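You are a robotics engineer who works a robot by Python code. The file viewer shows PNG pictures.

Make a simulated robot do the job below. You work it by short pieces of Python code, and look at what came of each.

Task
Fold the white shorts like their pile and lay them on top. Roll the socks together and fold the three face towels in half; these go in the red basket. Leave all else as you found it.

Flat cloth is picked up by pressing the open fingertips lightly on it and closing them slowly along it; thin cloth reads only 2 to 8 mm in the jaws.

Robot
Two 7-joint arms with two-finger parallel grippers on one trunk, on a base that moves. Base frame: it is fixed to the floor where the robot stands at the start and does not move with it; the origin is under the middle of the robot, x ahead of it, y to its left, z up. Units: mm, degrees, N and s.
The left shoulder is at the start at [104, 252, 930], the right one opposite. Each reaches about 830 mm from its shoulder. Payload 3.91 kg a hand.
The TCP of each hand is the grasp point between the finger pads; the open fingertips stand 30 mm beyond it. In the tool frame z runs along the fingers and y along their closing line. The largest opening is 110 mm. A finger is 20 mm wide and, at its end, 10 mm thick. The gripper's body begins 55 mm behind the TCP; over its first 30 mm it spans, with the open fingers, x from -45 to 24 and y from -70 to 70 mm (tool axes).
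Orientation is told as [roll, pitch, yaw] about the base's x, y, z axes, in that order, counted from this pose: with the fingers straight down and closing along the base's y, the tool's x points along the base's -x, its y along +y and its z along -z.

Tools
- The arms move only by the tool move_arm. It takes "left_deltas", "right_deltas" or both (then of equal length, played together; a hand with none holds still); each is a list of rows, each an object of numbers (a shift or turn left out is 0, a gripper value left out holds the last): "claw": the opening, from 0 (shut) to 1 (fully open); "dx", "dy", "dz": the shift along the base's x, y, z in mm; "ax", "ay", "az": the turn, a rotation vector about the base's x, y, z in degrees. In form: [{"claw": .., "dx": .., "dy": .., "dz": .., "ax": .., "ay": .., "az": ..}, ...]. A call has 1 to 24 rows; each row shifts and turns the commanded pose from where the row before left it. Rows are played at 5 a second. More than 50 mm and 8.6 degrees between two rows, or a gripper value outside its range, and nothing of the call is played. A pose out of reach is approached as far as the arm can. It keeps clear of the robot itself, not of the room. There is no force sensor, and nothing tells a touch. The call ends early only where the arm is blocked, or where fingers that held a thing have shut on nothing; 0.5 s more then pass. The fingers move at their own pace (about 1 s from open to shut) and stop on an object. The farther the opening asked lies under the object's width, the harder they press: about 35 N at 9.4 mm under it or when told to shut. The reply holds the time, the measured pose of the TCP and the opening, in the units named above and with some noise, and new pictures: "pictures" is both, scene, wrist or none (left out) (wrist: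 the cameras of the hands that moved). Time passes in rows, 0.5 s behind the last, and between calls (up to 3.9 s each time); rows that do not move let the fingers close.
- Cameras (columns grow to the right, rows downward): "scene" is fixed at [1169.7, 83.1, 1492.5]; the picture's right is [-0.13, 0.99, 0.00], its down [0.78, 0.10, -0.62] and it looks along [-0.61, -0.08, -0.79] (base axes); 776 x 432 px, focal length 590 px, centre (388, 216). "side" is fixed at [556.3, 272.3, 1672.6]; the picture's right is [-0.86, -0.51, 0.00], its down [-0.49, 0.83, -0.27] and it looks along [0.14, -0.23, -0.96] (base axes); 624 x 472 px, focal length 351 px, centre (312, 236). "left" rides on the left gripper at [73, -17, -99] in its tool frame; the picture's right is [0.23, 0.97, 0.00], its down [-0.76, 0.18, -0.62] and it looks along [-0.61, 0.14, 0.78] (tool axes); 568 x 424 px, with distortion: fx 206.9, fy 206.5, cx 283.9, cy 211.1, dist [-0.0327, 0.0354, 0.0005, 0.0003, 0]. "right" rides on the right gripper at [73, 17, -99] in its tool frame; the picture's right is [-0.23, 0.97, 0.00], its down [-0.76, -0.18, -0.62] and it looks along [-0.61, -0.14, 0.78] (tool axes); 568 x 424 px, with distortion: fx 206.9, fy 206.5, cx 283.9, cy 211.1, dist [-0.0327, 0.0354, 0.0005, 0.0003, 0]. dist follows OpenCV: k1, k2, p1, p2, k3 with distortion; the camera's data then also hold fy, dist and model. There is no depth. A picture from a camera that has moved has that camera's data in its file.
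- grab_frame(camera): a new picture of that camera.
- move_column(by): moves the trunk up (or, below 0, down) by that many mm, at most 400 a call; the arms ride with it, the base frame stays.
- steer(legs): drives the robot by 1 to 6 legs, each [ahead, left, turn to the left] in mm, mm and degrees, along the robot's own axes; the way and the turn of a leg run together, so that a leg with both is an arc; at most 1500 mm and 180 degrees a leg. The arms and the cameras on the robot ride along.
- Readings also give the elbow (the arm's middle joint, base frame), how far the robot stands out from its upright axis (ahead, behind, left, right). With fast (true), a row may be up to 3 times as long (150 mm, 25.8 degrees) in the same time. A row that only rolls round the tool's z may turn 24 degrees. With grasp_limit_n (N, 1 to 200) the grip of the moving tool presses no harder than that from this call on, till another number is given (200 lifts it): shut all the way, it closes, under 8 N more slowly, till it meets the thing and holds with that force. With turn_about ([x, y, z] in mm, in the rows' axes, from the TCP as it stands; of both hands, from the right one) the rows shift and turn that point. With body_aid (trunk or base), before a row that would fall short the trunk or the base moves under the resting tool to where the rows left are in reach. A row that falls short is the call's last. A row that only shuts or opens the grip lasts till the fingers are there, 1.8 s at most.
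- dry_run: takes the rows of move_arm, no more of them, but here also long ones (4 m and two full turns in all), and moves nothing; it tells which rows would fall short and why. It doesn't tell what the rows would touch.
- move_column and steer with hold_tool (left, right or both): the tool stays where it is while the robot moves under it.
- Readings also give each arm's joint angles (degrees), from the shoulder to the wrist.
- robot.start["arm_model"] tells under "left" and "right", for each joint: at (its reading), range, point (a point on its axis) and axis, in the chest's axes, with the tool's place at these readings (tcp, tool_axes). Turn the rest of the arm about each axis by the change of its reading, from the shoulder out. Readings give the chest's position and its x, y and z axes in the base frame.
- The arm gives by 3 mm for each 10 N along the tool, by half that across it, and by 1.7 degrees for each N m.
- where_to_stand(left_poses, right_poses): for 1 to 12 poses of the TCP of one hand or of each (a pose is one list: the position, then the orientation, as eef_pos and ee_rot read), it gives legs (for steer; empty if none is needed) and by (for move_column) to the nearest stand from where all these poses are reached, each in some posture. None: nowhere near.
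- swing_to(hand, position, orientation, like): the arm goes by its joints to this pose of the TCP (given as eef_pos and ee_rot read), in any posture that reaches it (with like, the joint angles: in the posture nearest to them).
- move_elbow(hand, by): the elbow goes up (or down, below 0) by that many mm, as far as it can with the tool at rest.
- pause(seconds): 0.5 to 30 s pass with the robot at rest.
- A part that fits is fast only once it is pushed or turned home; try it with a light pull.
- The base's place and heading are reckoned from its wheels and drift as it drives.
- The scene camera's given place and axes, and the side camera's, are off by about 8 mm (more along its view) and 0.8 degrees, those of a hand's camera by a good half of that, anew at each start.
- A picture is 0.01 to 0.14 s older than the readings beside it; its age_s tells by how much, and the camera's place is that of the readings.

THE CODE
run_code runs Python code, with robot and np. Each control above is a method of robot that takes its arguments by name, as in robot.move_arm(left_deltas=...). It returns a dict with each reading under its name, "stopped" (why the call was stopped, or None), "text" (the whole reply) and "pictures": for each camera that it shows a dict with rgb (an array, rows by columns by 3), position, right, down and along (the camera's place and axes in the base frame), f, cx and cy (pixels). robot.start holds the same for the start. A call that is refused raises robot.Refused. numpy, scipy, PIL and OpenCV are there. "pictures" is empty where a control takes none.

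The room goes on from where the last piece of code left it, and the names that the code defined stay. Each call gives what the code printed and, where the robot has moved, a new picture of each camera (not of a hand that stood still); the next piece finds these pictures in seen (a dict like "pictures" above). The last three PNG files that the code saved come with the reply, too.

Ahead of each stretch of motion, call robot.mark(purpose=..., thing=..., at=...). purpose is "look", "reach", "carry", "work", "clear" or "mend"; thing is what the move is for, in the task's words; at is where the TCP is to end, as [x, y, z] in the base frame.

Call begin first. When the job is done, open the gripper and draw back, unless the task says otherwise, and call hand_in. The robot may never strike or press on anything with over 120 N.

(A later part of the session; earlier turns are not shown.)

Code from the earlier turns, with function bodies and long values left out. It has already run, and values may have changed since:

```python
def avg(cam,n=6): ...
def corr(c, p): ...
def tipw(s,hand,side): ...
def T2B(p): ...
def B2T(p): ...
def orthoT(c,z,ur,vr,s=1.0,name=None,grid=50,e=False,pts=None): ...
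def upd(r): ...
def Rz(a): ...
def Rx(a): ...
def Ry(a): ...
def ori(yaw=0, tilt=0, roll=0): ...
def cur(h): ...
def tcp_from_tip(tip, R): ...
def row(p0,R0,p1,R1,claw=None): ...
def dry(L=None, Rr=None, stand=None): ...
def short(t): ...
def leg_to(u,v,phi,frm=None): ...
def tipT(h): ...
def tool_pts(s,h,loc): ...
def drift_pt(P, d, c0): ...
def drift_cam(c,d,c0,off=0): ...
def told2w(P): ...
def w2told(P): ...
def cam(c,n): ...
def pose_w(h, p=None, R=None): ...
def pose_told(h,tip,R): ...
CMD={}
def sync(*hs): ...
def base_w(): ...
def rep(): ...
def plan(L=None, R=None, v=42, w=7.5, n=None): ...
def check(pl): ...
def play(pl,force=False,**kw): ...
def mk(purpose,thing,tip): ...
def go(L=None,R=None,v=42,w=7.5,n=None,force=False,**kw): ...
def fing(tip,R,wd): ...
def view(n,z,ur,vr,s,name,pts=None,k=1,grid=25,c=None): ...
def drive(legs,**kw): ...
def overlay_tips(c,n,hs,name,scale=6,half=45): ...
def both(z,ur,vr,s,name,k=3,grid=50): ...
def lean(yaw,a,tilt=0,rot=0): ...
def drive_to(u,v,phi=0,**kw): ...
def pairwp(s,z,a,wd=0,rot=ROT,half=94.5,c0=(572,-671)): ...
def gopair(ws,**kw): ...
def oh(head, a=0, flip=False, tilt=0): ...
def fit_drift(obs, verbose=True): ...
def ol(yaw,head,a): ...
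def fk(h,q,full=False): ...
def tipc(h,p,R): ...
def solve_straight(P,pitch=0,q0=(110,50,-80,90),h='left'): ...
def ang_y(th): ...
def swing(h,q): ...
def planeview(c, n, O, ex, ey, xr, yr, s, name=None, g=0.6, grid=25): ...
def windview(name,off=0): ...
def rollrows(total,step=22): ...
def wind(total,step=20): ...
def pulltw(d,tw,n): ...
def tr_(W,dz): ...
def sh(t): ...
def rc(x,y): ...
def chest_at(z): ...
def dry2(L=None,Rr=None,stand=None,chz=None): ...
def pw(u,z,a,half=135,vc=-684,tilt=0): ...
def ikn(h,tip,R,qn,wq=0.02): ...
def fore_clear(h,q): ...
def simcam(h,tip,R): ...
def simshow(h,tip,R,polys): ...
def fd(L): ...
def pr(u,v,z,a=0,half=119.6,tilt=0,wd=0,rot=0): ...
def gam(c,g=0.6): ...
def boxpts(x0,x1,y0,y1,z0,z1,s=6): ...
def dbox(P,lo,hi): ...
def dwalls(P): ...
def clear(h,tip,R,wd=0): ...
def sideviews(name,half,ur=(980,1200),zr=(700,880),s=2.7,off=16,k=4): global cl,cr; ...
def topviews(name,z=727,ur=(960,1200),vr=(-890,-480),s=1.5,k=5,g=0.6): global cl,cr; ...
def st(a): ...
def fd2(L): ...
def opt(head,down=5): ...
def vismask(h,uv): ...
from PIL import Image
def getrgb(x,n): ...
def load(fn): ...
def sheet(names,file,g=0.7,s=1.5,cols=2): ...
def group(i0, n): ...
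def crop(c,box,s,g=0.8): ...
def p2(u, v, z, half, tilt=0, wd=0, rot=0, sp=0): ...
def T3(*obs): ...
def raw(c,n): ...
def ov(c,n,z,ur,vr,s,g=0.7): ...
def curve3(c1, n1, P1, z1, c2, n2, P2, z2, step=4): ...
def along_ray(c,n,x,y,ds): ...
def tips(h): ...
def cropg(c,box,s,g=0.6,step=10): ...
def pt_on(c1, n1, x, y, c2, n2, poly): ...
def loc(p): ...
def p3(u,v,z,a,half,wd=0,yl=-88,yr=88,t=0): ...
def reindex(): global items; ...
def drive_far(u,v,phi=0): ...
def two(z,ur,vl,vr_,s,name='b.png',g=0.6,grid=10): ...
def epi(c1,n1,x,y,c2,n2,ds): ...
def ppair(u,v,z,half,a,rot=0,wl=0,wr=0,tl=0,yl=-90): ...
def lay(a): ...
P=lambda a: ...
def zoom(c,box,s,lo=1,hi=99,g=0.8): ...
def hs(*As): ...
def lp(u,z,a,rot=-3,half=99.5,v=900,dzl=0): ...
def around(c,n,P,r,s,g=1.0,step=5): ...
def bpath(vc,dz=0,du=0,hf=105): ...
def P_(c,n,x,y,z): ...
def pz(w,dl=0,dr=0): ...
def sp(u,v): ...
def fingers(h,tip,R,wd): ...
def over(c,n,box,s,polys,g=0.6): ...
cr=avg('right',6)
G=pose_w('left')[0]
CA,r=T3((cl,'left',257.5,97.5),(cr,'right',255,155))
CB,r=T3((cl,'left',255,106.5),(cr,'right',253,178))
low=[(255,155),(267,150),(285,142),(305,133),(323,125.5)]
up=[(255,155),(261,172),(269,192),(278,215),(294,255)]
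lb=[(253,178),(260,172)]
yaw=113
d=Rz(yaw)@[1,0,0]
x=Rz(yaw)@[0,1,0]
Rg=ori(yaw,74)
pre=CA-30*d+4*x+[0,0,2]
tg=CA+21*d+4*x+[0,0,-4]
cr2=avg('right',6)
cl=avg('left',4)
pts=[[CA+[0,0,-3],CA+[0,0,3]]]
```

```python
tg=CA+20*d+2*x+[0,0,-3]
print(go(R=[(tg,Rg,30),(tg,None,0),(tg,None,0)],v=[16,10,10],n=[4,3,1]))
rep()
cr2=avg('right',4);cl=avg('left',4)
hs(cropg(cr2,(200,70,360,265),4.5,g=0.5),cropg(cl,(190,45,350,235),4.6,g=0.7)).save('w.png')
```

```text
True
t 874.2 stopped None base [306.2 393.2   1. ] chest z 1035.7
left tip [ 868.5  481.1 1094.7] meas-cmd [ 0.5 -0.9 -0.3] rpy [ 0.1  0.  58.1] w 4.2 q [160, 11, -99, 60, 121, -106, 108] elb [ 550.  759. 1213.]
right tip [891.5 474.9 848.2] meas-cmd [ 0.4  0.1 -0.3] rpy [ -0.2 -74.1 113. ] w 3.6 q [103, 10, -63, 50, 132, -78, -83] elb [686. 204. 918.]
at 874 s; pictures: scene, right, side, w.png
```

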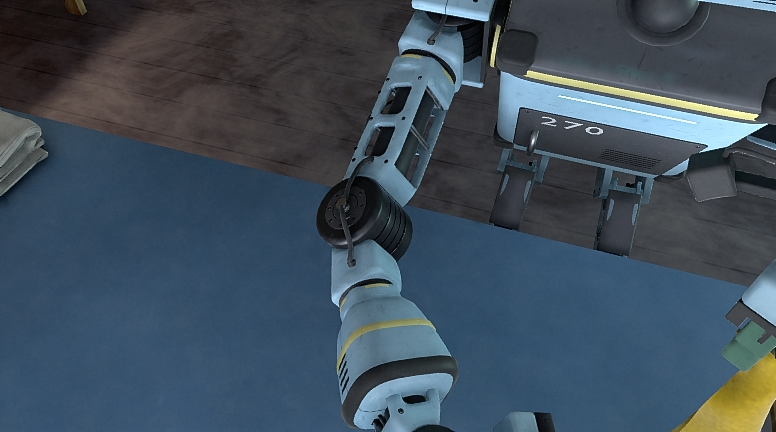

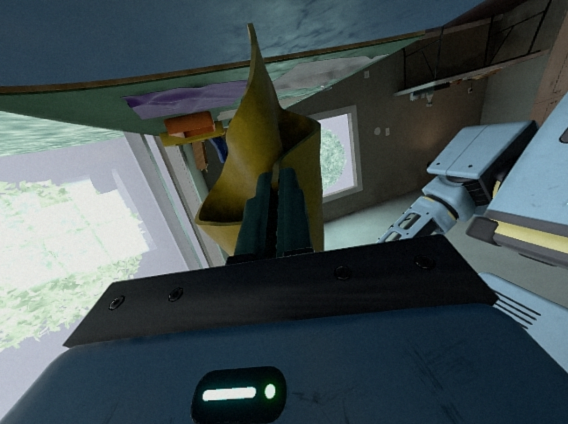

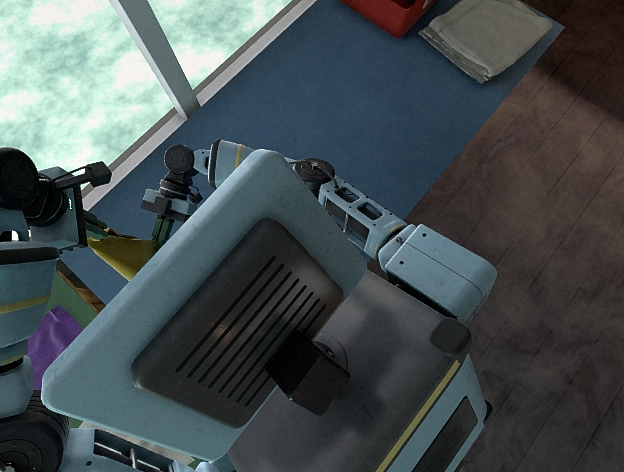

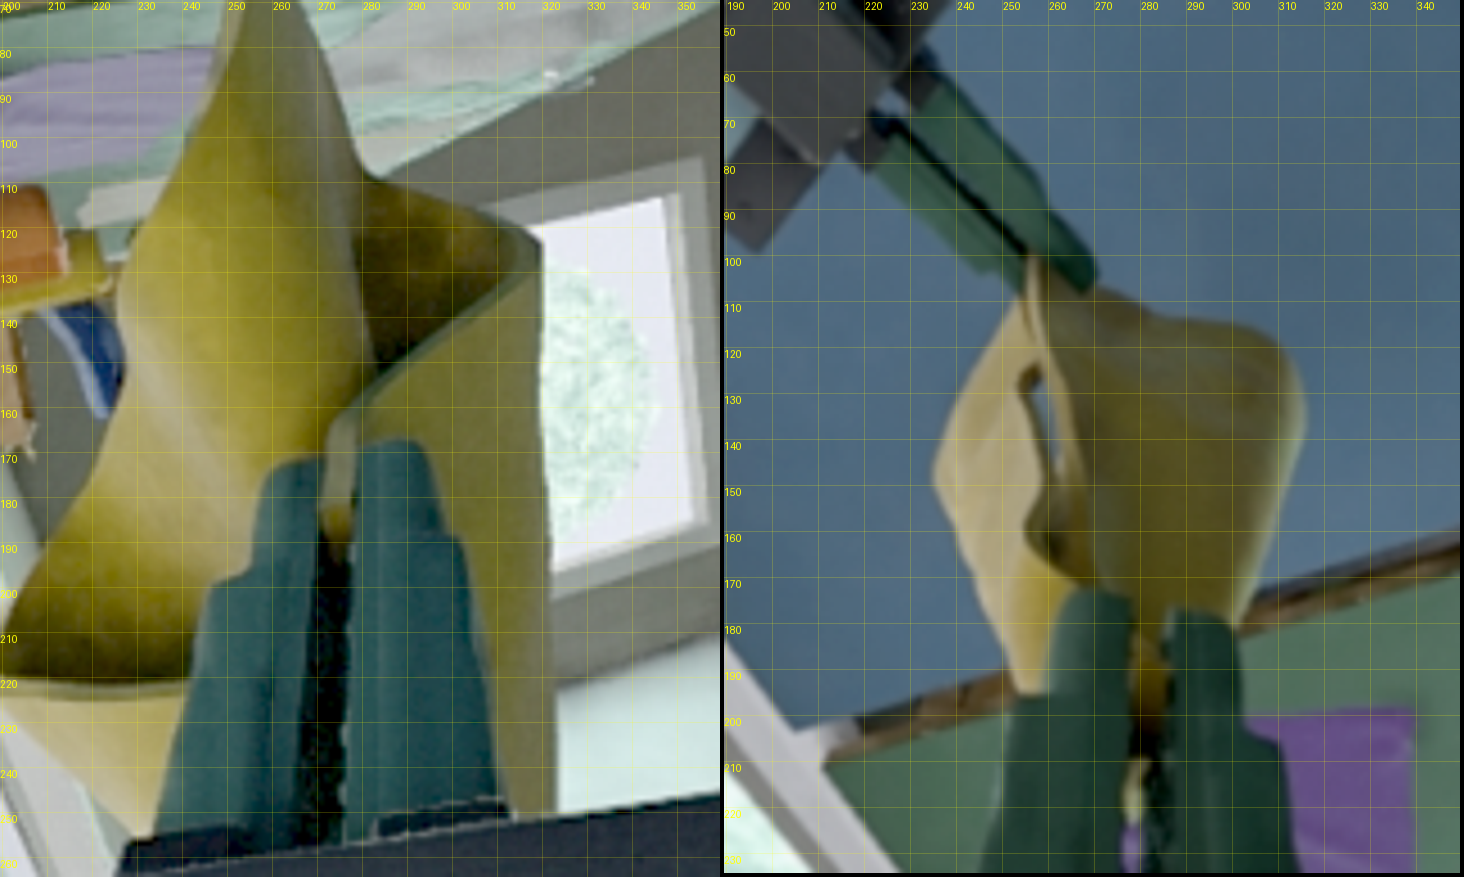

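```python
def py(u,v,z,a,half=114,rot=-30,wd=0):
    M=Rz(rot);c=np.array([u,v,z],float)
    return (c+M@[0,half,0],ol(60,rot,a),wd),(c-M@[0,half,0],ol(90+rot,rot,a),wd)
e=py(865,365,1015,6)
Lw=[((880,482,1085),ori(59,0),0),((902,476,1055),ol(60,-30,3),0),e[0]]
Rw=[((885,385,880),ori(100,52),0),((845,300,935),ori(80,24),0),e[1]]
print([np.linalg.norm(np.array(a[0])-np.array(b[0])).round() for a,b in zip(Lw,Rw)])
dd=Rz(-30)@[1,0,0]
def at(s,z,a): c=np.array([720,423,0])+s*dd;return py(c[0],c[1],z,a)
ws=[at(258,968,14),at(222,925,12),at(155,862,8),at(88,800,4),at(32,752,0),at(0,729,0)]
print(check(plan(Lw,Rw,36,7.5,None)))
print(check(plan(Lw+[w[0] for w in ws],Rw+[w[1] for w in ws],36,7.5,None)))
pw=[pr(811,370,800,0,107,rot=60),pr(811,370,722,0,107,rot=60),pr(811,370,870,0,107,rot=60),pr(826,370,1000,18,107,rot=0)]
print(check(plan(Lw+[w[0] for w in ws+pw],Rw+[w[1] for w in ws+pw],36,7.5,None)))
```

```text
[np.float64(227.0), np.float64(221.0), np.float64(228.0)]
(14, 'every row is in reach')
(31, 'every row is in reach')
(60, 'every row is in reach')
at 874 s; pictures: scene, side
```

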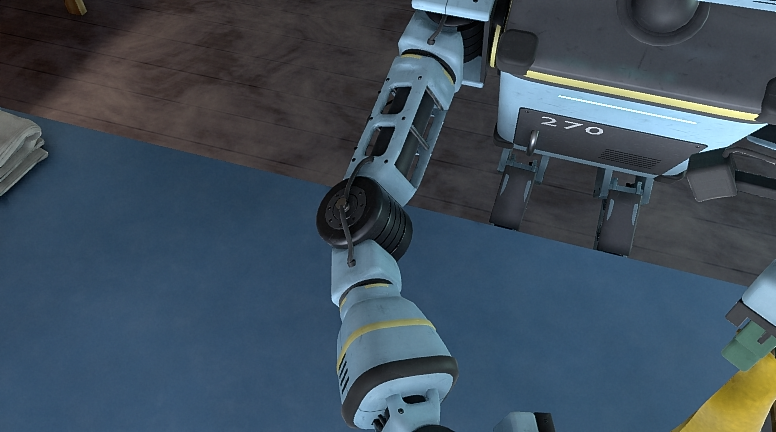

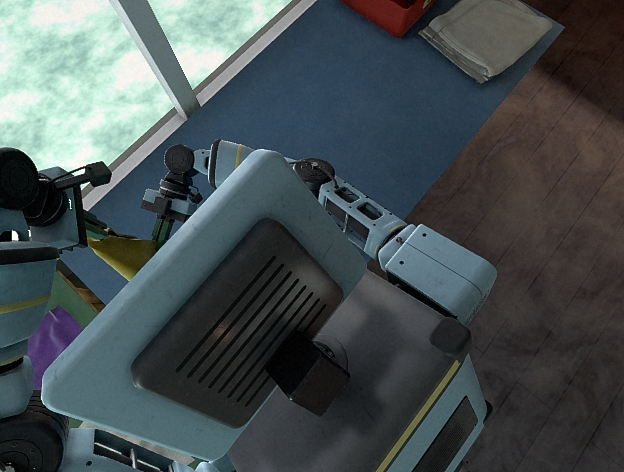

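```python
e=at(252,1005,14)
Lw=[((895,468,1085),ol(59,-30,3),0),((945,432,1052),ol(60,-30,8),0),e[0]]
Rw=[((905,372,882),ori(100,52),0),((893,255,932),Rz(-30)@Ry(-6)@Rz(30)@ori(80,24),0),e[1]]
print([np.linalg.norm(np.array(a[0])-np.array(b[0])).round() for a,b in zip(Lw,Rw)])
mk('work','yellow face towel: spread it',e[1][0])
print(go(L=Lw,R=Rw,v=34))
rep()
upd(robot.pause(seconds=0.5))
cl=avg('left',4);cr=avg('right',4);cs=avg('side',4)
Image.fromarray(np.hstack([gam(cl,0.7)['rgb'],gam(cr,0.7)['rgb']])).resize((1704,636),Image.LANCZOS).save('w.png')
hs(zoom(cs,(60,60,300,260),4)).save('a.png')
```

```text
[np.float64(225.0), np.float64(220.0), np.float64(228.0)]
True
t 877.5 stopped None base [306.2 393.2   1. ] chest z 1033.6
left tip [ 995.3  393.4 1004.4] meas-cmd [ 0.1 -2.3 -0.6] rpy [-14.    0.1  59.9] w 4.2 q [146, -8, -100, 29, 110, -89, 96] elb [ 600.  653. 1137.]
right tip [ 881.2  199.5 1005.4] meas-cmd [-0.   1.2  0.4] rpy [-14.3  -0.2  60.2] w 3.6 q [148, 35, -88, 92, 95, -103, -3] elb [ 661.   61. 1138.]
at 879 s; pictures: scene, right, left, side, w.png, a.png
```

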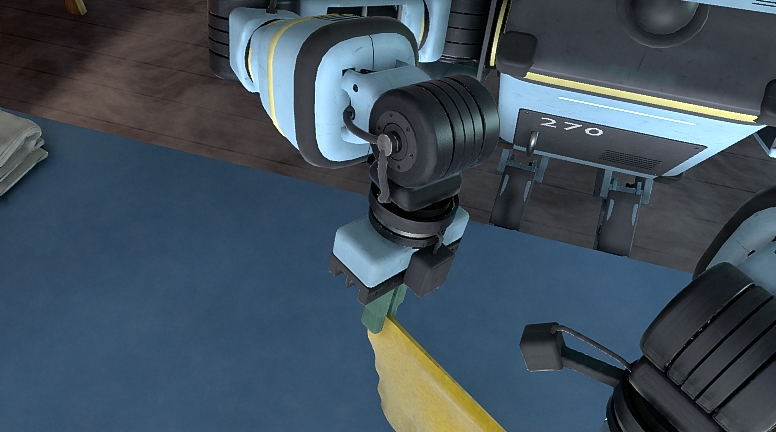

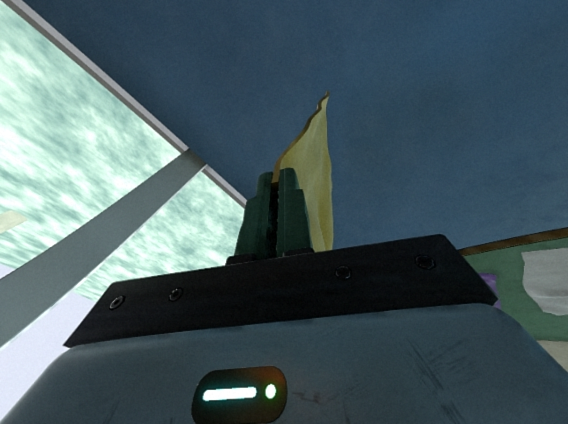

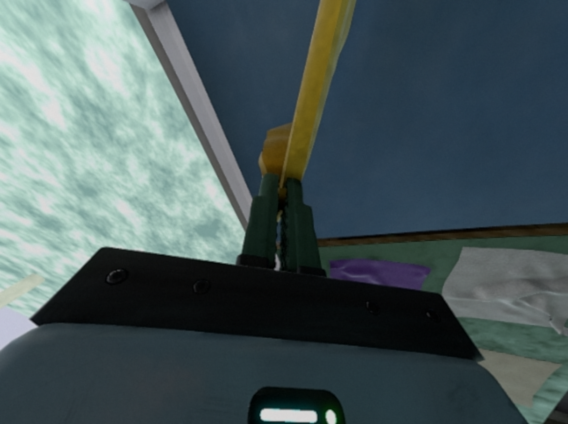

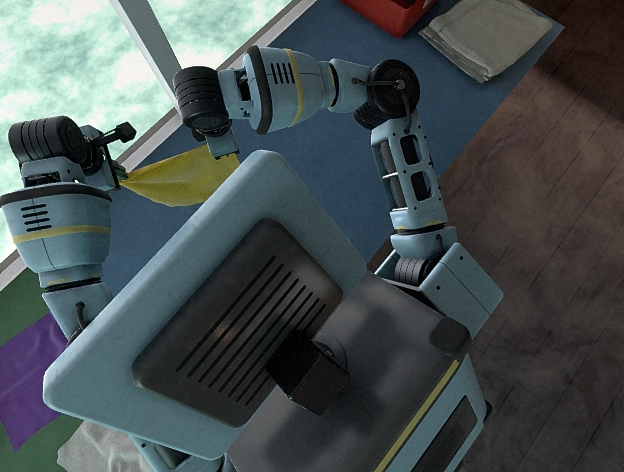

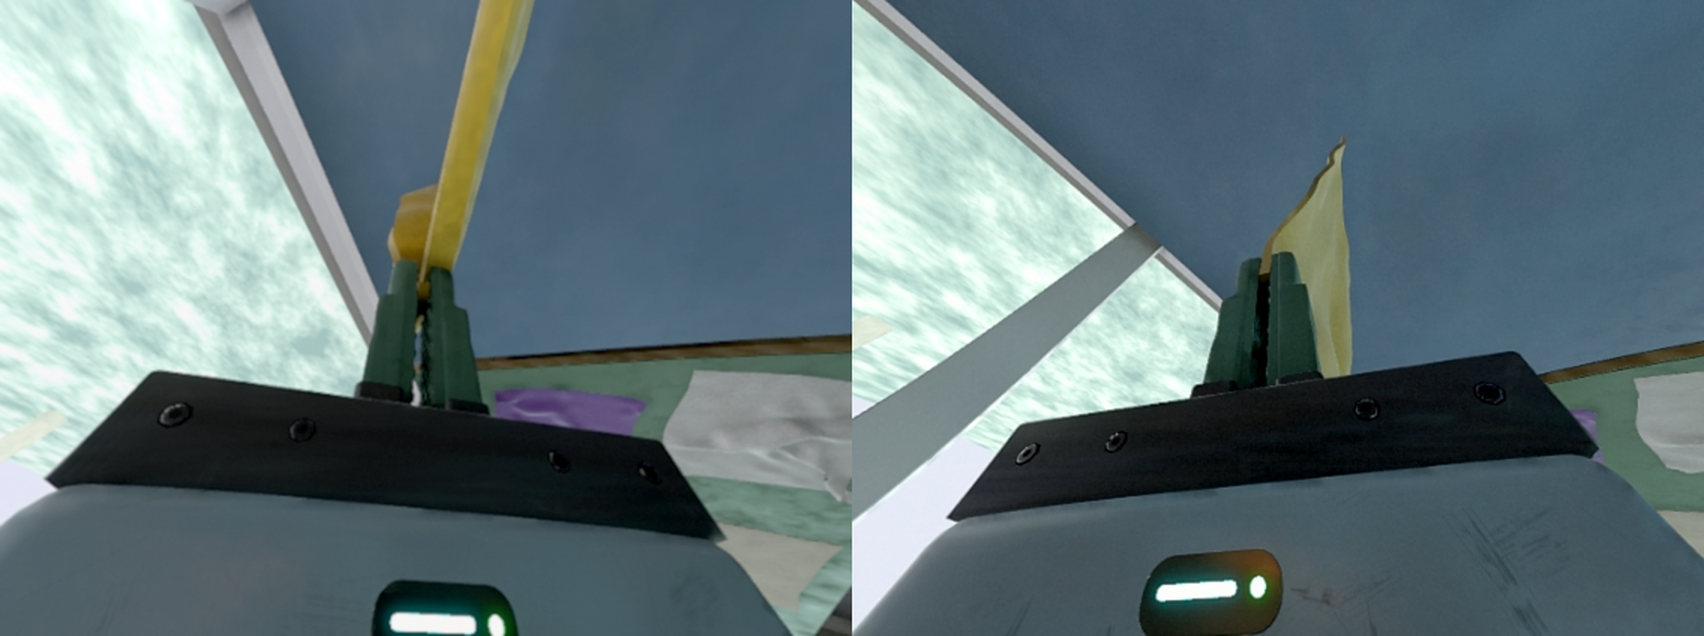

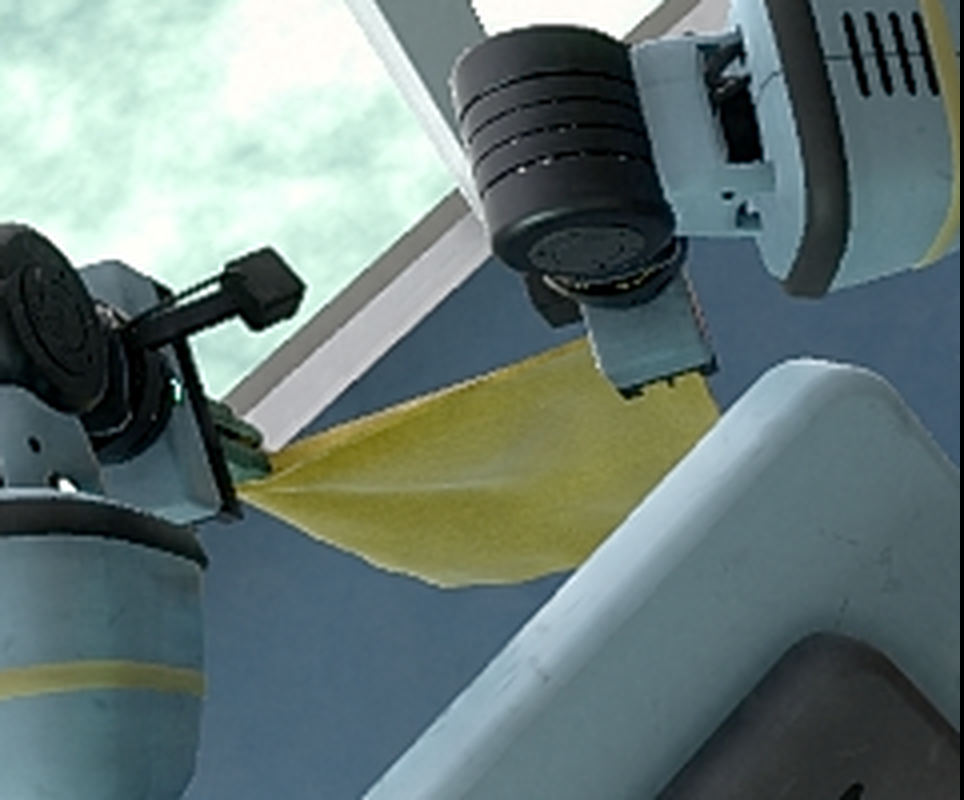

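```python
am=robot.start['arm_model']['left'];print([j['range'] for j in am['joints']] if 'joints' in am else am)
tl=pose_w('left',*CMD['left'])[0]
for y in(80,95,110,125,140): print(y,check(plan([(tl,ol(y,-30,14),0)],None,36,7.5,None)))
hs(zoom(cl,(240,90,340,215),7,g=0.6)).save('w.png')
G=pose_w('left')[0]
for p in[(268,130),(290,124),(260,160)]: print('L',p);epi(cl,'left',*p,cs,'side',[180,220,260,300,340,380])
```

```text
{'at': [142.58, 38.71, -82.19, 125.21, 108.12, -97.2, 88.19], 'range': [[-66.0, 170.0], [-23.0, 147.0], [-147.0, 147.0], [2.0, 144.0], [-164.0, 164.0], [-115.0, 115.0], [-172.0, 172.0]], 'point': [[20.0, 182.0, 0.0], [20.0, 252.0, 0.0], [67.3, 314.4, 61.9], [185.9, 436.9, 223.5], [196.9, 341.4, 259.6], [185.6, 134.1, 283.1], [220.3, 134.3, 240.4]], 'axis': [[0.0, -1.0, 0.0], [-0.7941, 0.0, 0.6077], [-0.4742, -0.6254, -0.6197], [0.8384, -0.106, -0.5346], [0.0538, 0.9922, -0.1123], [-0.7762, -0.0291, -0.6298], [-0.63, -0.0043, 0.7766]], 'slides': [False, False, False, False, False, False, False], 'tcp': [305.3, 134.9, 135.5], 'tool_axes': [[-0.7766, 0.0025, -0.63], [-0.0008, 1.0, 0.005], [0.63, 0.0043, -0.7766]]}
80 (3, 'every row is in reach')
95 (5, 'every row is in reach')
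110 (7, 'every row is in reach')
125 (9, 'every row is in reach')
140 (11, 'every row is in reach')
L (268, 130)
   180 [1009.  361.  961.] dG 56 [138. 166.]
   220 [1023.  367.  924.] dG 89 [140. 171.]
   260 [1037.  373.  888.] dG 126 [141. 176.]
   300 [1052.  379.  851.] dG 165 [143. 180.]
   340 [1066.  385.  814.] dG 204 [144. 184.]
   380 [1080.  391.  777.] dG 243 [145. 188.]
L (290, 124)
   180 [991. 362. 956.] dG 58 [145. 172.]
   220 [1002.  368.  918.] dG 91 [147. 178.]
   260 [1012.  374.  879.] dG 128 [150. 184.]
   300 [1023.  380.  841.] dG 166 [152. 189.]
   340 [1033.  386.  803.] dG 205 [154. 194.]
   380 [1043.  392.  765.] dG 244 [156. 198.]
L (260, 160)
   180 [1020.  381.  971.] dG 44 [126. 167.]
   220 [1037.  392.  936.] dG 80 [125. 172.]
   260 [1054.  402.  901.] dG 119 [125. 178.]
   300 [1070.  413.  866.] dG 159 [124. 182.]
   340 [1087.  423.  832.] dG 198 [124. 187.]
   380 [1104.  433.  797.] dG 238 [124. 191.]
at 879 s; pictures: scene, side, w.png
```

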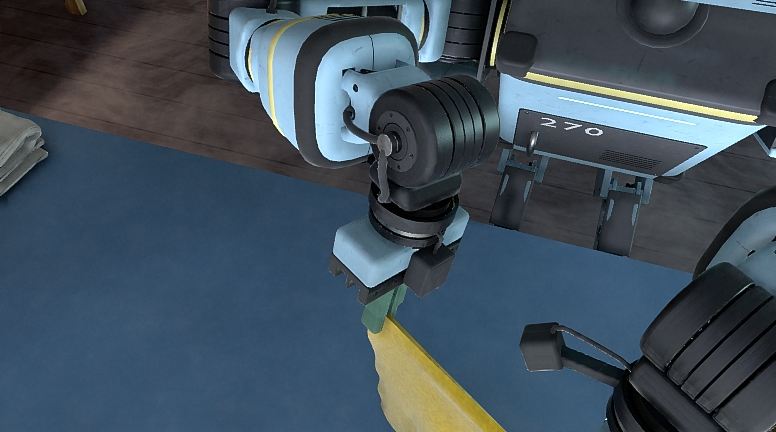

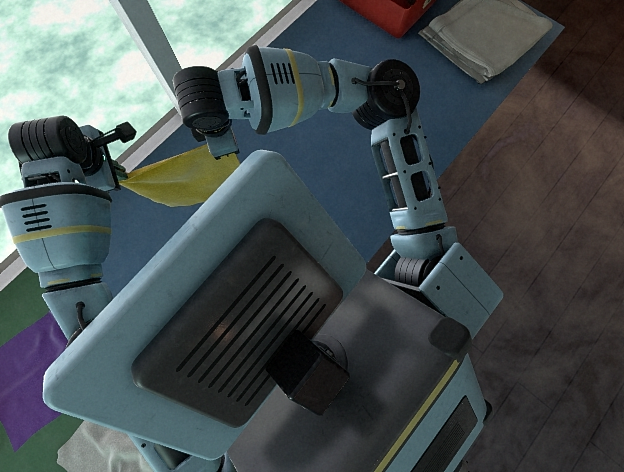

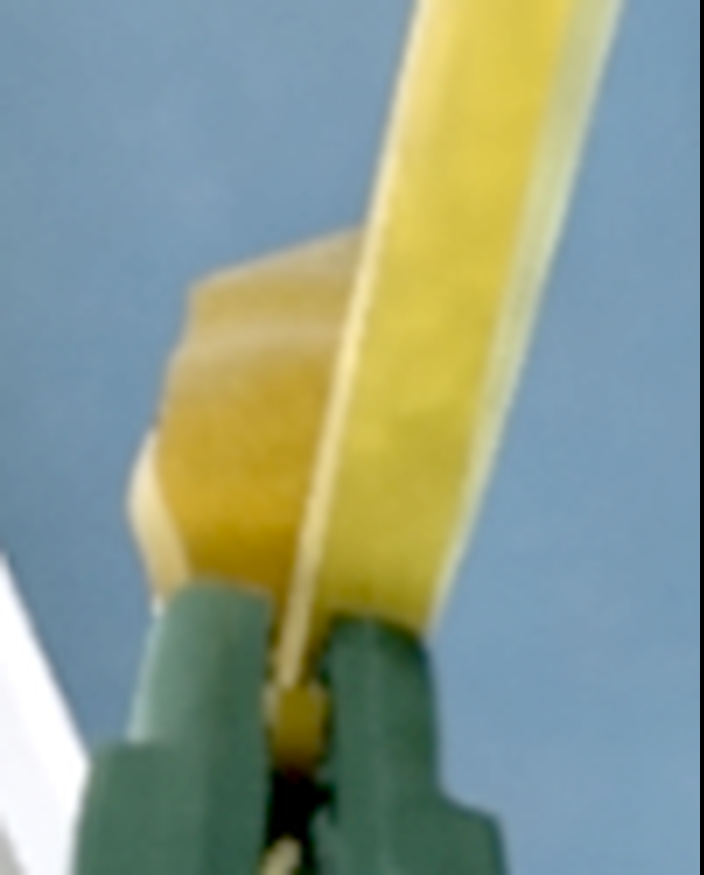

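```python
def at2(s,z,a,yl,half=112):
    c=np.array([720,423,0])+s*dd;l,r=py(c[0],c[1],z,a,half);return (l[0],ol(yl,-30,a),0),r
for ye in(125,115,105,95):
    ws=[at2(262,985,14,125),at2(255,962,14,125),at2(220,922,12,125),at2(155,862,8,(125+ye)/2),at2(88,800,4,ye),at2(32,752,0,ye),at2(0,730,0,ye)]
    print(ye,check(plan([w[0] for w in ws],[w[1] for w in ws],30,7.5,None)))
```

```text
125 (24, "left hand would fall short: row 2, 3, 4, 5 (row 2: the arm would meet the robot's body; short by 2.0 mm and 7.0 degrees; another posture of the arm reaches the last pose; with body_aid the robot looks for a place from which the rows are in reach)")
115 (24, "left hand would fall short: row 2, 3, 4, 5 (row 2: the arm would meet the robot's body; short by 2.0 mm and 7.0 degrees; another posture of the arm reaches the last pose; with body_aid the robot looks for a place from which the rows are in reach)")
105 (24, "left hand would fall short: row 2, 3, 4, 5 (row 2: the arm would meet the robot's body; short by 2.0 mm and 7.0 degrees; another posture of the arm reaches the last pose; with body_aid the robot looks for a place from which the rows are in reach)")
95 (24, "left hand would fall short: row 2, 3, 4, 5 (row 2: the arm would meet the robot's body; short by 2.0 mm and 7.0 degrees; another posture of the arm reaches the last pose; with body_aid the robot looks for a place from which the rows are in reach)")
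at 879 s; pictures: scene, side
```

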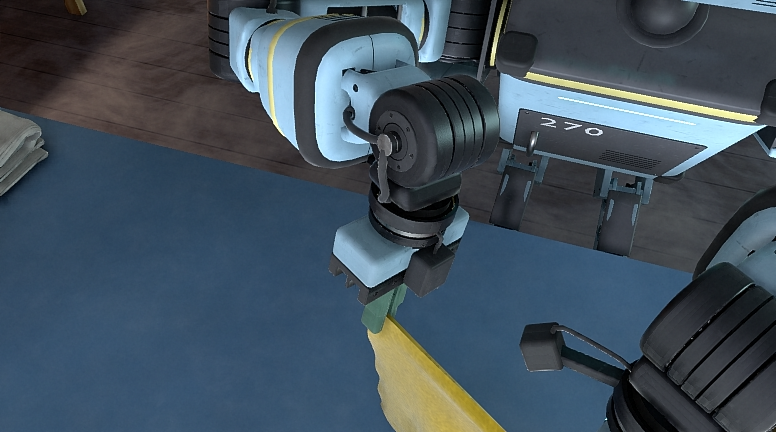

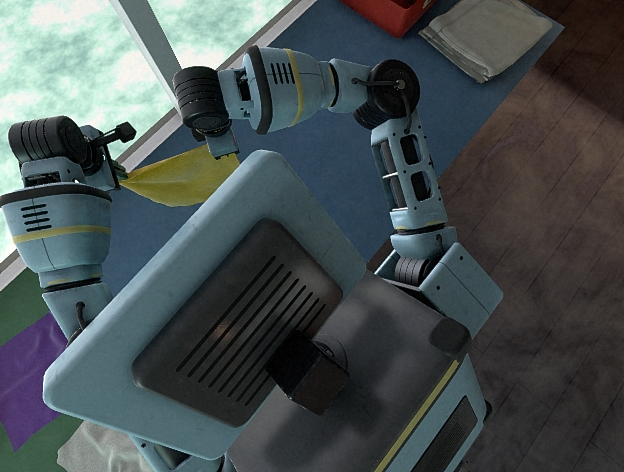

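```python
def at2(s,z,a,yl,half=112,c0=(718,445)):
    c=np.array([*c0,0])+s*dd;l,r=py(c[0],c[1],z,a,half);return (l[0],ol(yl,-30,a),0),r
for ye in(125,110,95):
    ws=[at2(255,985,14,125),at2(250,962,14,125),at2(218,922,12,125),at2(155,862,8,(125+ye)/2),at2(88,800,4,ye),at2(32,752,0,ye),at2(0,730,0,ye)]
    print(ye,check(plan([w[0] for w in ws],[w[1] for w in ws],30,7.5,None)))
```

```text
125 (24, 'left hand would fall short: row 19, 20, 21, 22, 23, 24 (row 19: joint 3, 7 at its end (1 is at the shoulder); short by 11.0 mm and 1.0 degrees; another posture of the arm reaches the last pose; with body_aid the robot looks for a place from which the rows are in reach)')
110 (24, 'every row is in reach')
95 (24, 'every row is in reach')
at 879 s; pictures: scene, side
```

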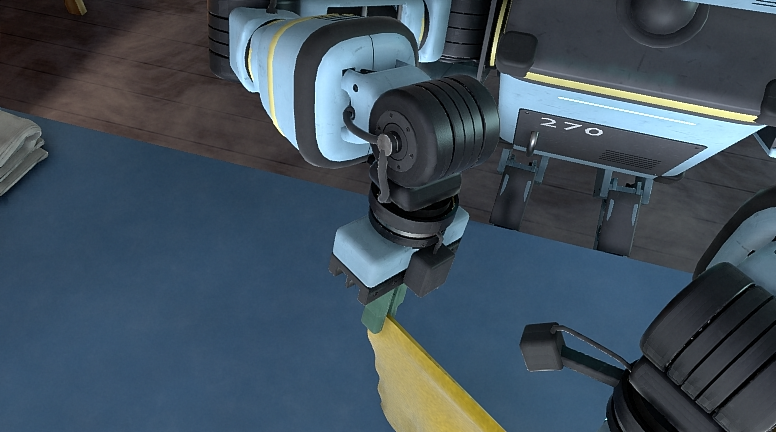

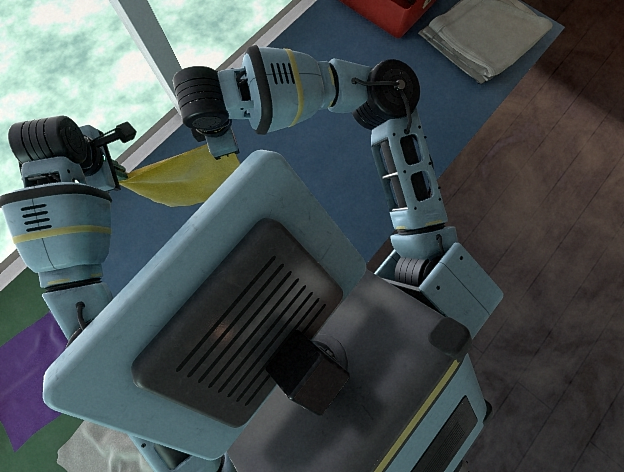

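```python
ye=105
ws=[at2(255,985,14,125),at2(250,962,14,125),at2(218,922,12,125),at2(155,862,8,(125+ye)/2),at2(88,800,4,ye),at2(32,752,0,ye),at2(0,730,0,ye)]
print(gopair(ws[:1],v=30))
rep()
cl=avg('left',4);cs=avg('side',4);cl=avg('left',4)
hs(cropg(cl,(200,40,568,270),3,g=0.6,step=20),zoom(cs,(60,90,300,290),3.4)).save('w.png')
```

```text
True
t 881.5 stopped None base [306.2 393.1   1. ] chest z 1033.5
left tip [995.6 413.7 984.9] meas-cmd [ 0.8 -0.8 -0.1] rpy [ -6.   12.6 124.6] w 4.2 q [148, -2, -107, 39, 116, -84, 164] elb [ 598.  687. 1145.]
right tip [883.1 220.  984.5] meas-cmd [ 0.3 -0.5 -0.5] rpy [-14.2  -0.1  60.2] w 3.6 q [146, 32, -89, 92, 94, -102, -1] elb [ 670.   74. 1130.]
at 882 s; pictures: scene, right, left, side, w.png
```

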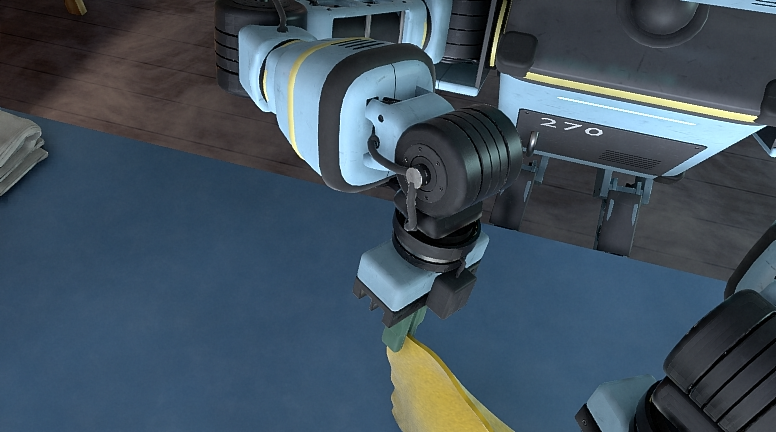

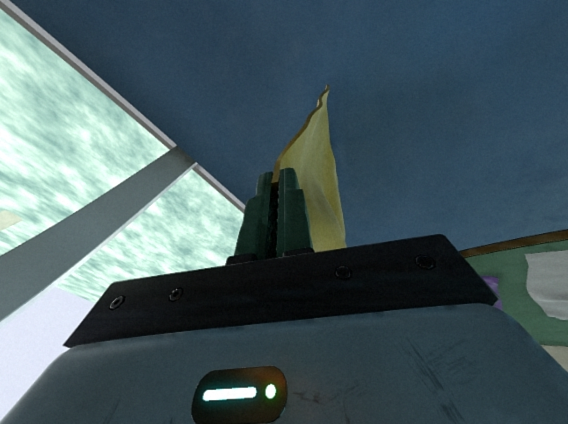

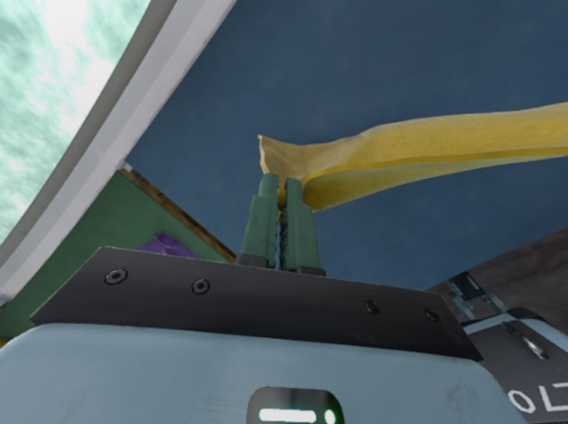

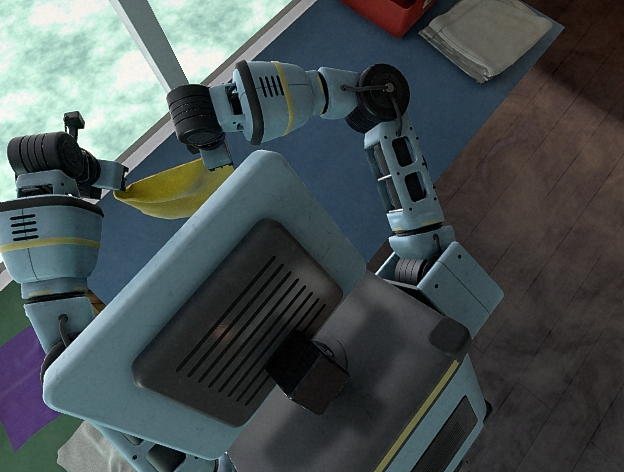

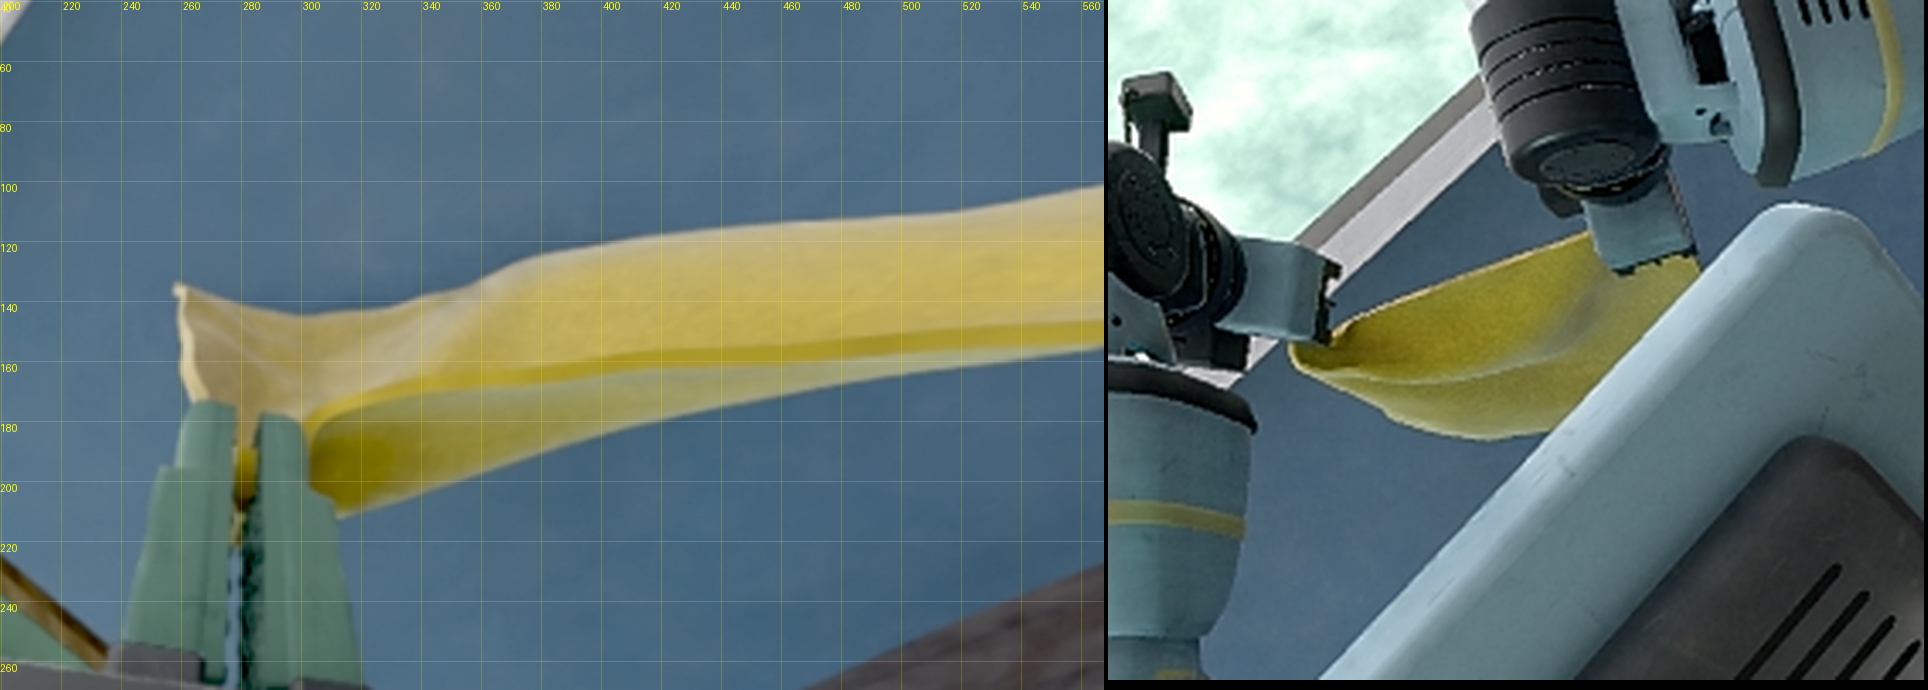

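```python
ws=[at2(245,958,14,125,114),at2(212,918,12,125,114),at2(150,860,8,115,114),at2(85,798,4,ye,113),at2(30,752,0,ye,113),at2(-4,731,0,ye,113)]
mk('work','yellow face towel: lay it flat',ws[-1][1][0])
print(gopair(ws,v=[22,28,30,30,26,16]))
rep()
cl=avg('left',4);cr=avg('right',4)
two(724,(600,1040),(300,650),(170,520),1.9,grid=50,g=0.7)
```

```text
True
t 885.9 stopped None base [306.2 393.2   1. ] chest z 1034.7
left tip [773.1 544.5 732.2] meas-cmd [ 2.1 -0.4  1.2] rpy [  0.4   0.1 104.6] w 4.2 q [157, 16, -147, 112, 114, -39, 172] elb [ 557.  798. 1179.]
right tip [658.3 350.1 731.4] meas-cmd [0.3 1.  0.4] rpy [-0.1 -0.3 60. ] w 3.6 q [121, 23, -100, 127, 80, -83, 46] elb [700. 133. 998.]
at 886 s; pictures: scene, right, left, side, b.png
```

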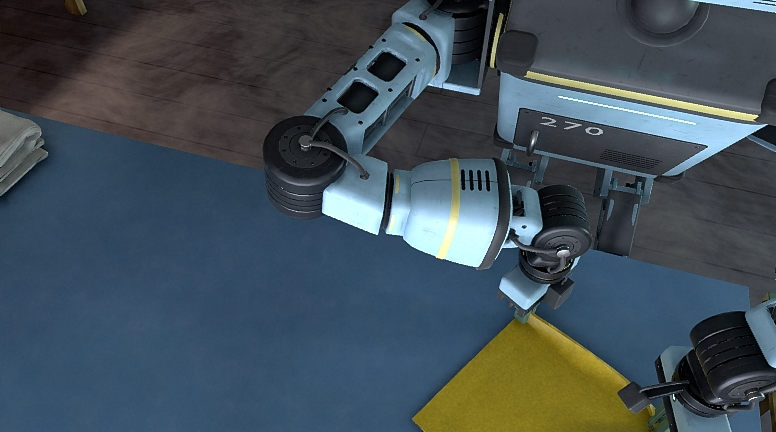

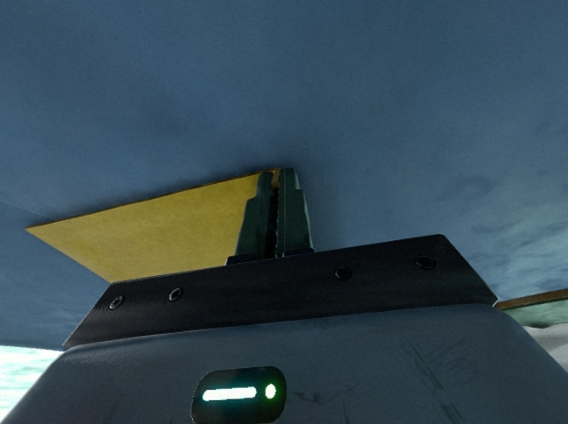

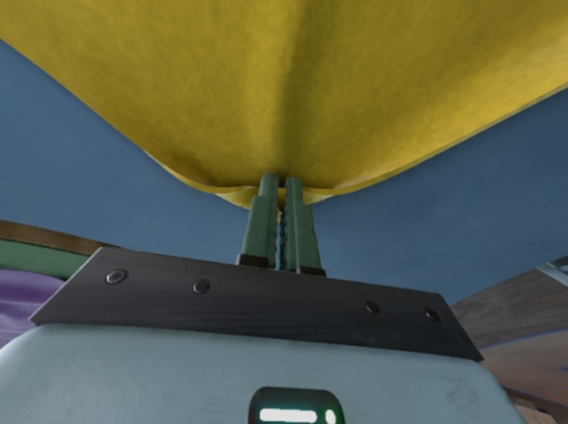

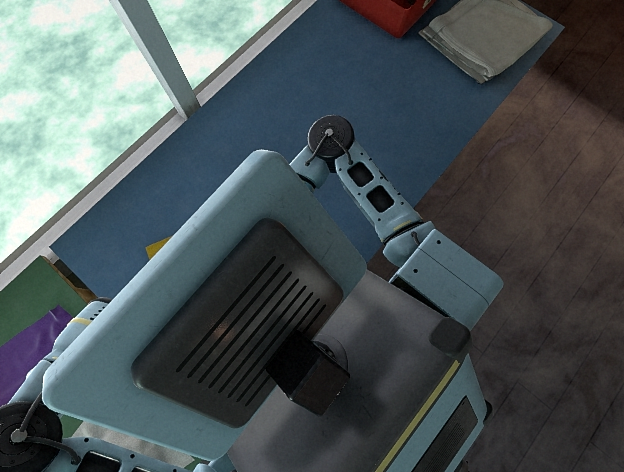

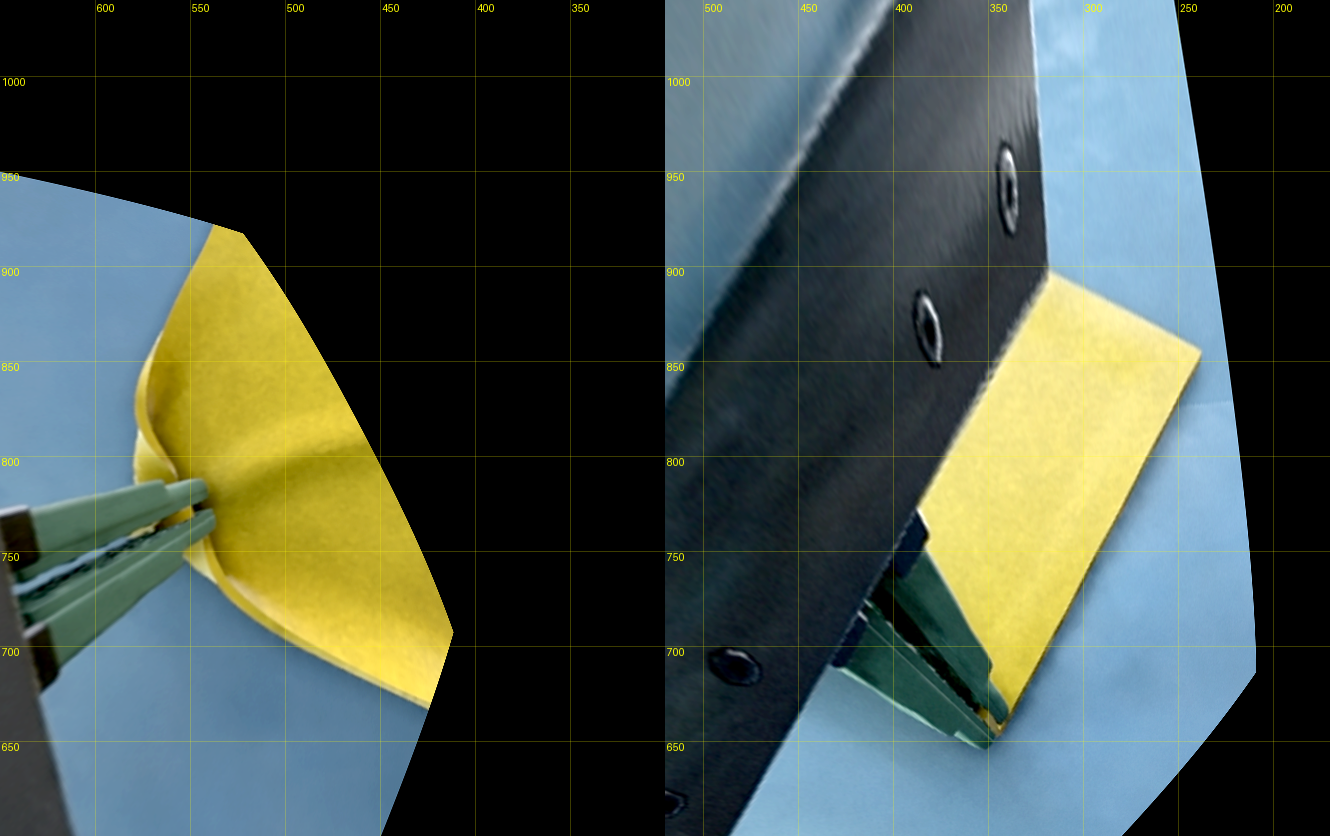

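```python
pp=pr(806,405,835,0,112,wd=52,rot=61)
Lw=[((773,566,740),ori(100,0),0),((773,580,740),ori(96,-6),18),((773,604,742),ori(90,-8),30),((760,590,800),ori(55,0),40),pp[0]]
Rw=[((652,353,731),ori(60,0),20),((640,360,730),ori(60,0),26),((628,366,734),ori(62,0),30),((670,345,800),ori(90,0),40),pp[1]]
mk('clear','yellow face towel',pp[1][0])
print(go(L=Lw,R=Rw,v=[12,10,14,30,42],n=[2,2,2,2,3]))
rep()
cl=avg('left',6);cr=avg('right',6)
two(724,(590,1040),(190,650),(190,650),2,grid=25,g=0.7)
```

```text
True
t 891.0 stopped None base [306.2 393.1   1. ] chest z 1034.3
left tip [708.6 458.5 835.2] meas-cmd [ 0.5 -0.8  0.2] rpy [  0.1   0.2 -29.2] w 50.6 q [145, 24, -106, 120, 103, -75, 62] elb [ 564.  832. 1126.]
right tip [903.8 351.3 834.6] meas-cmd [-0.2  0.6 -0.4] rpy [ -0.1  -0.2 151. ] w 50.4 q [128, 14, -90, 72, 94, -92, -91] elb [ 704.  186. 1045.]
at 891 s; pictures: scene, right, left, side, b.png
```

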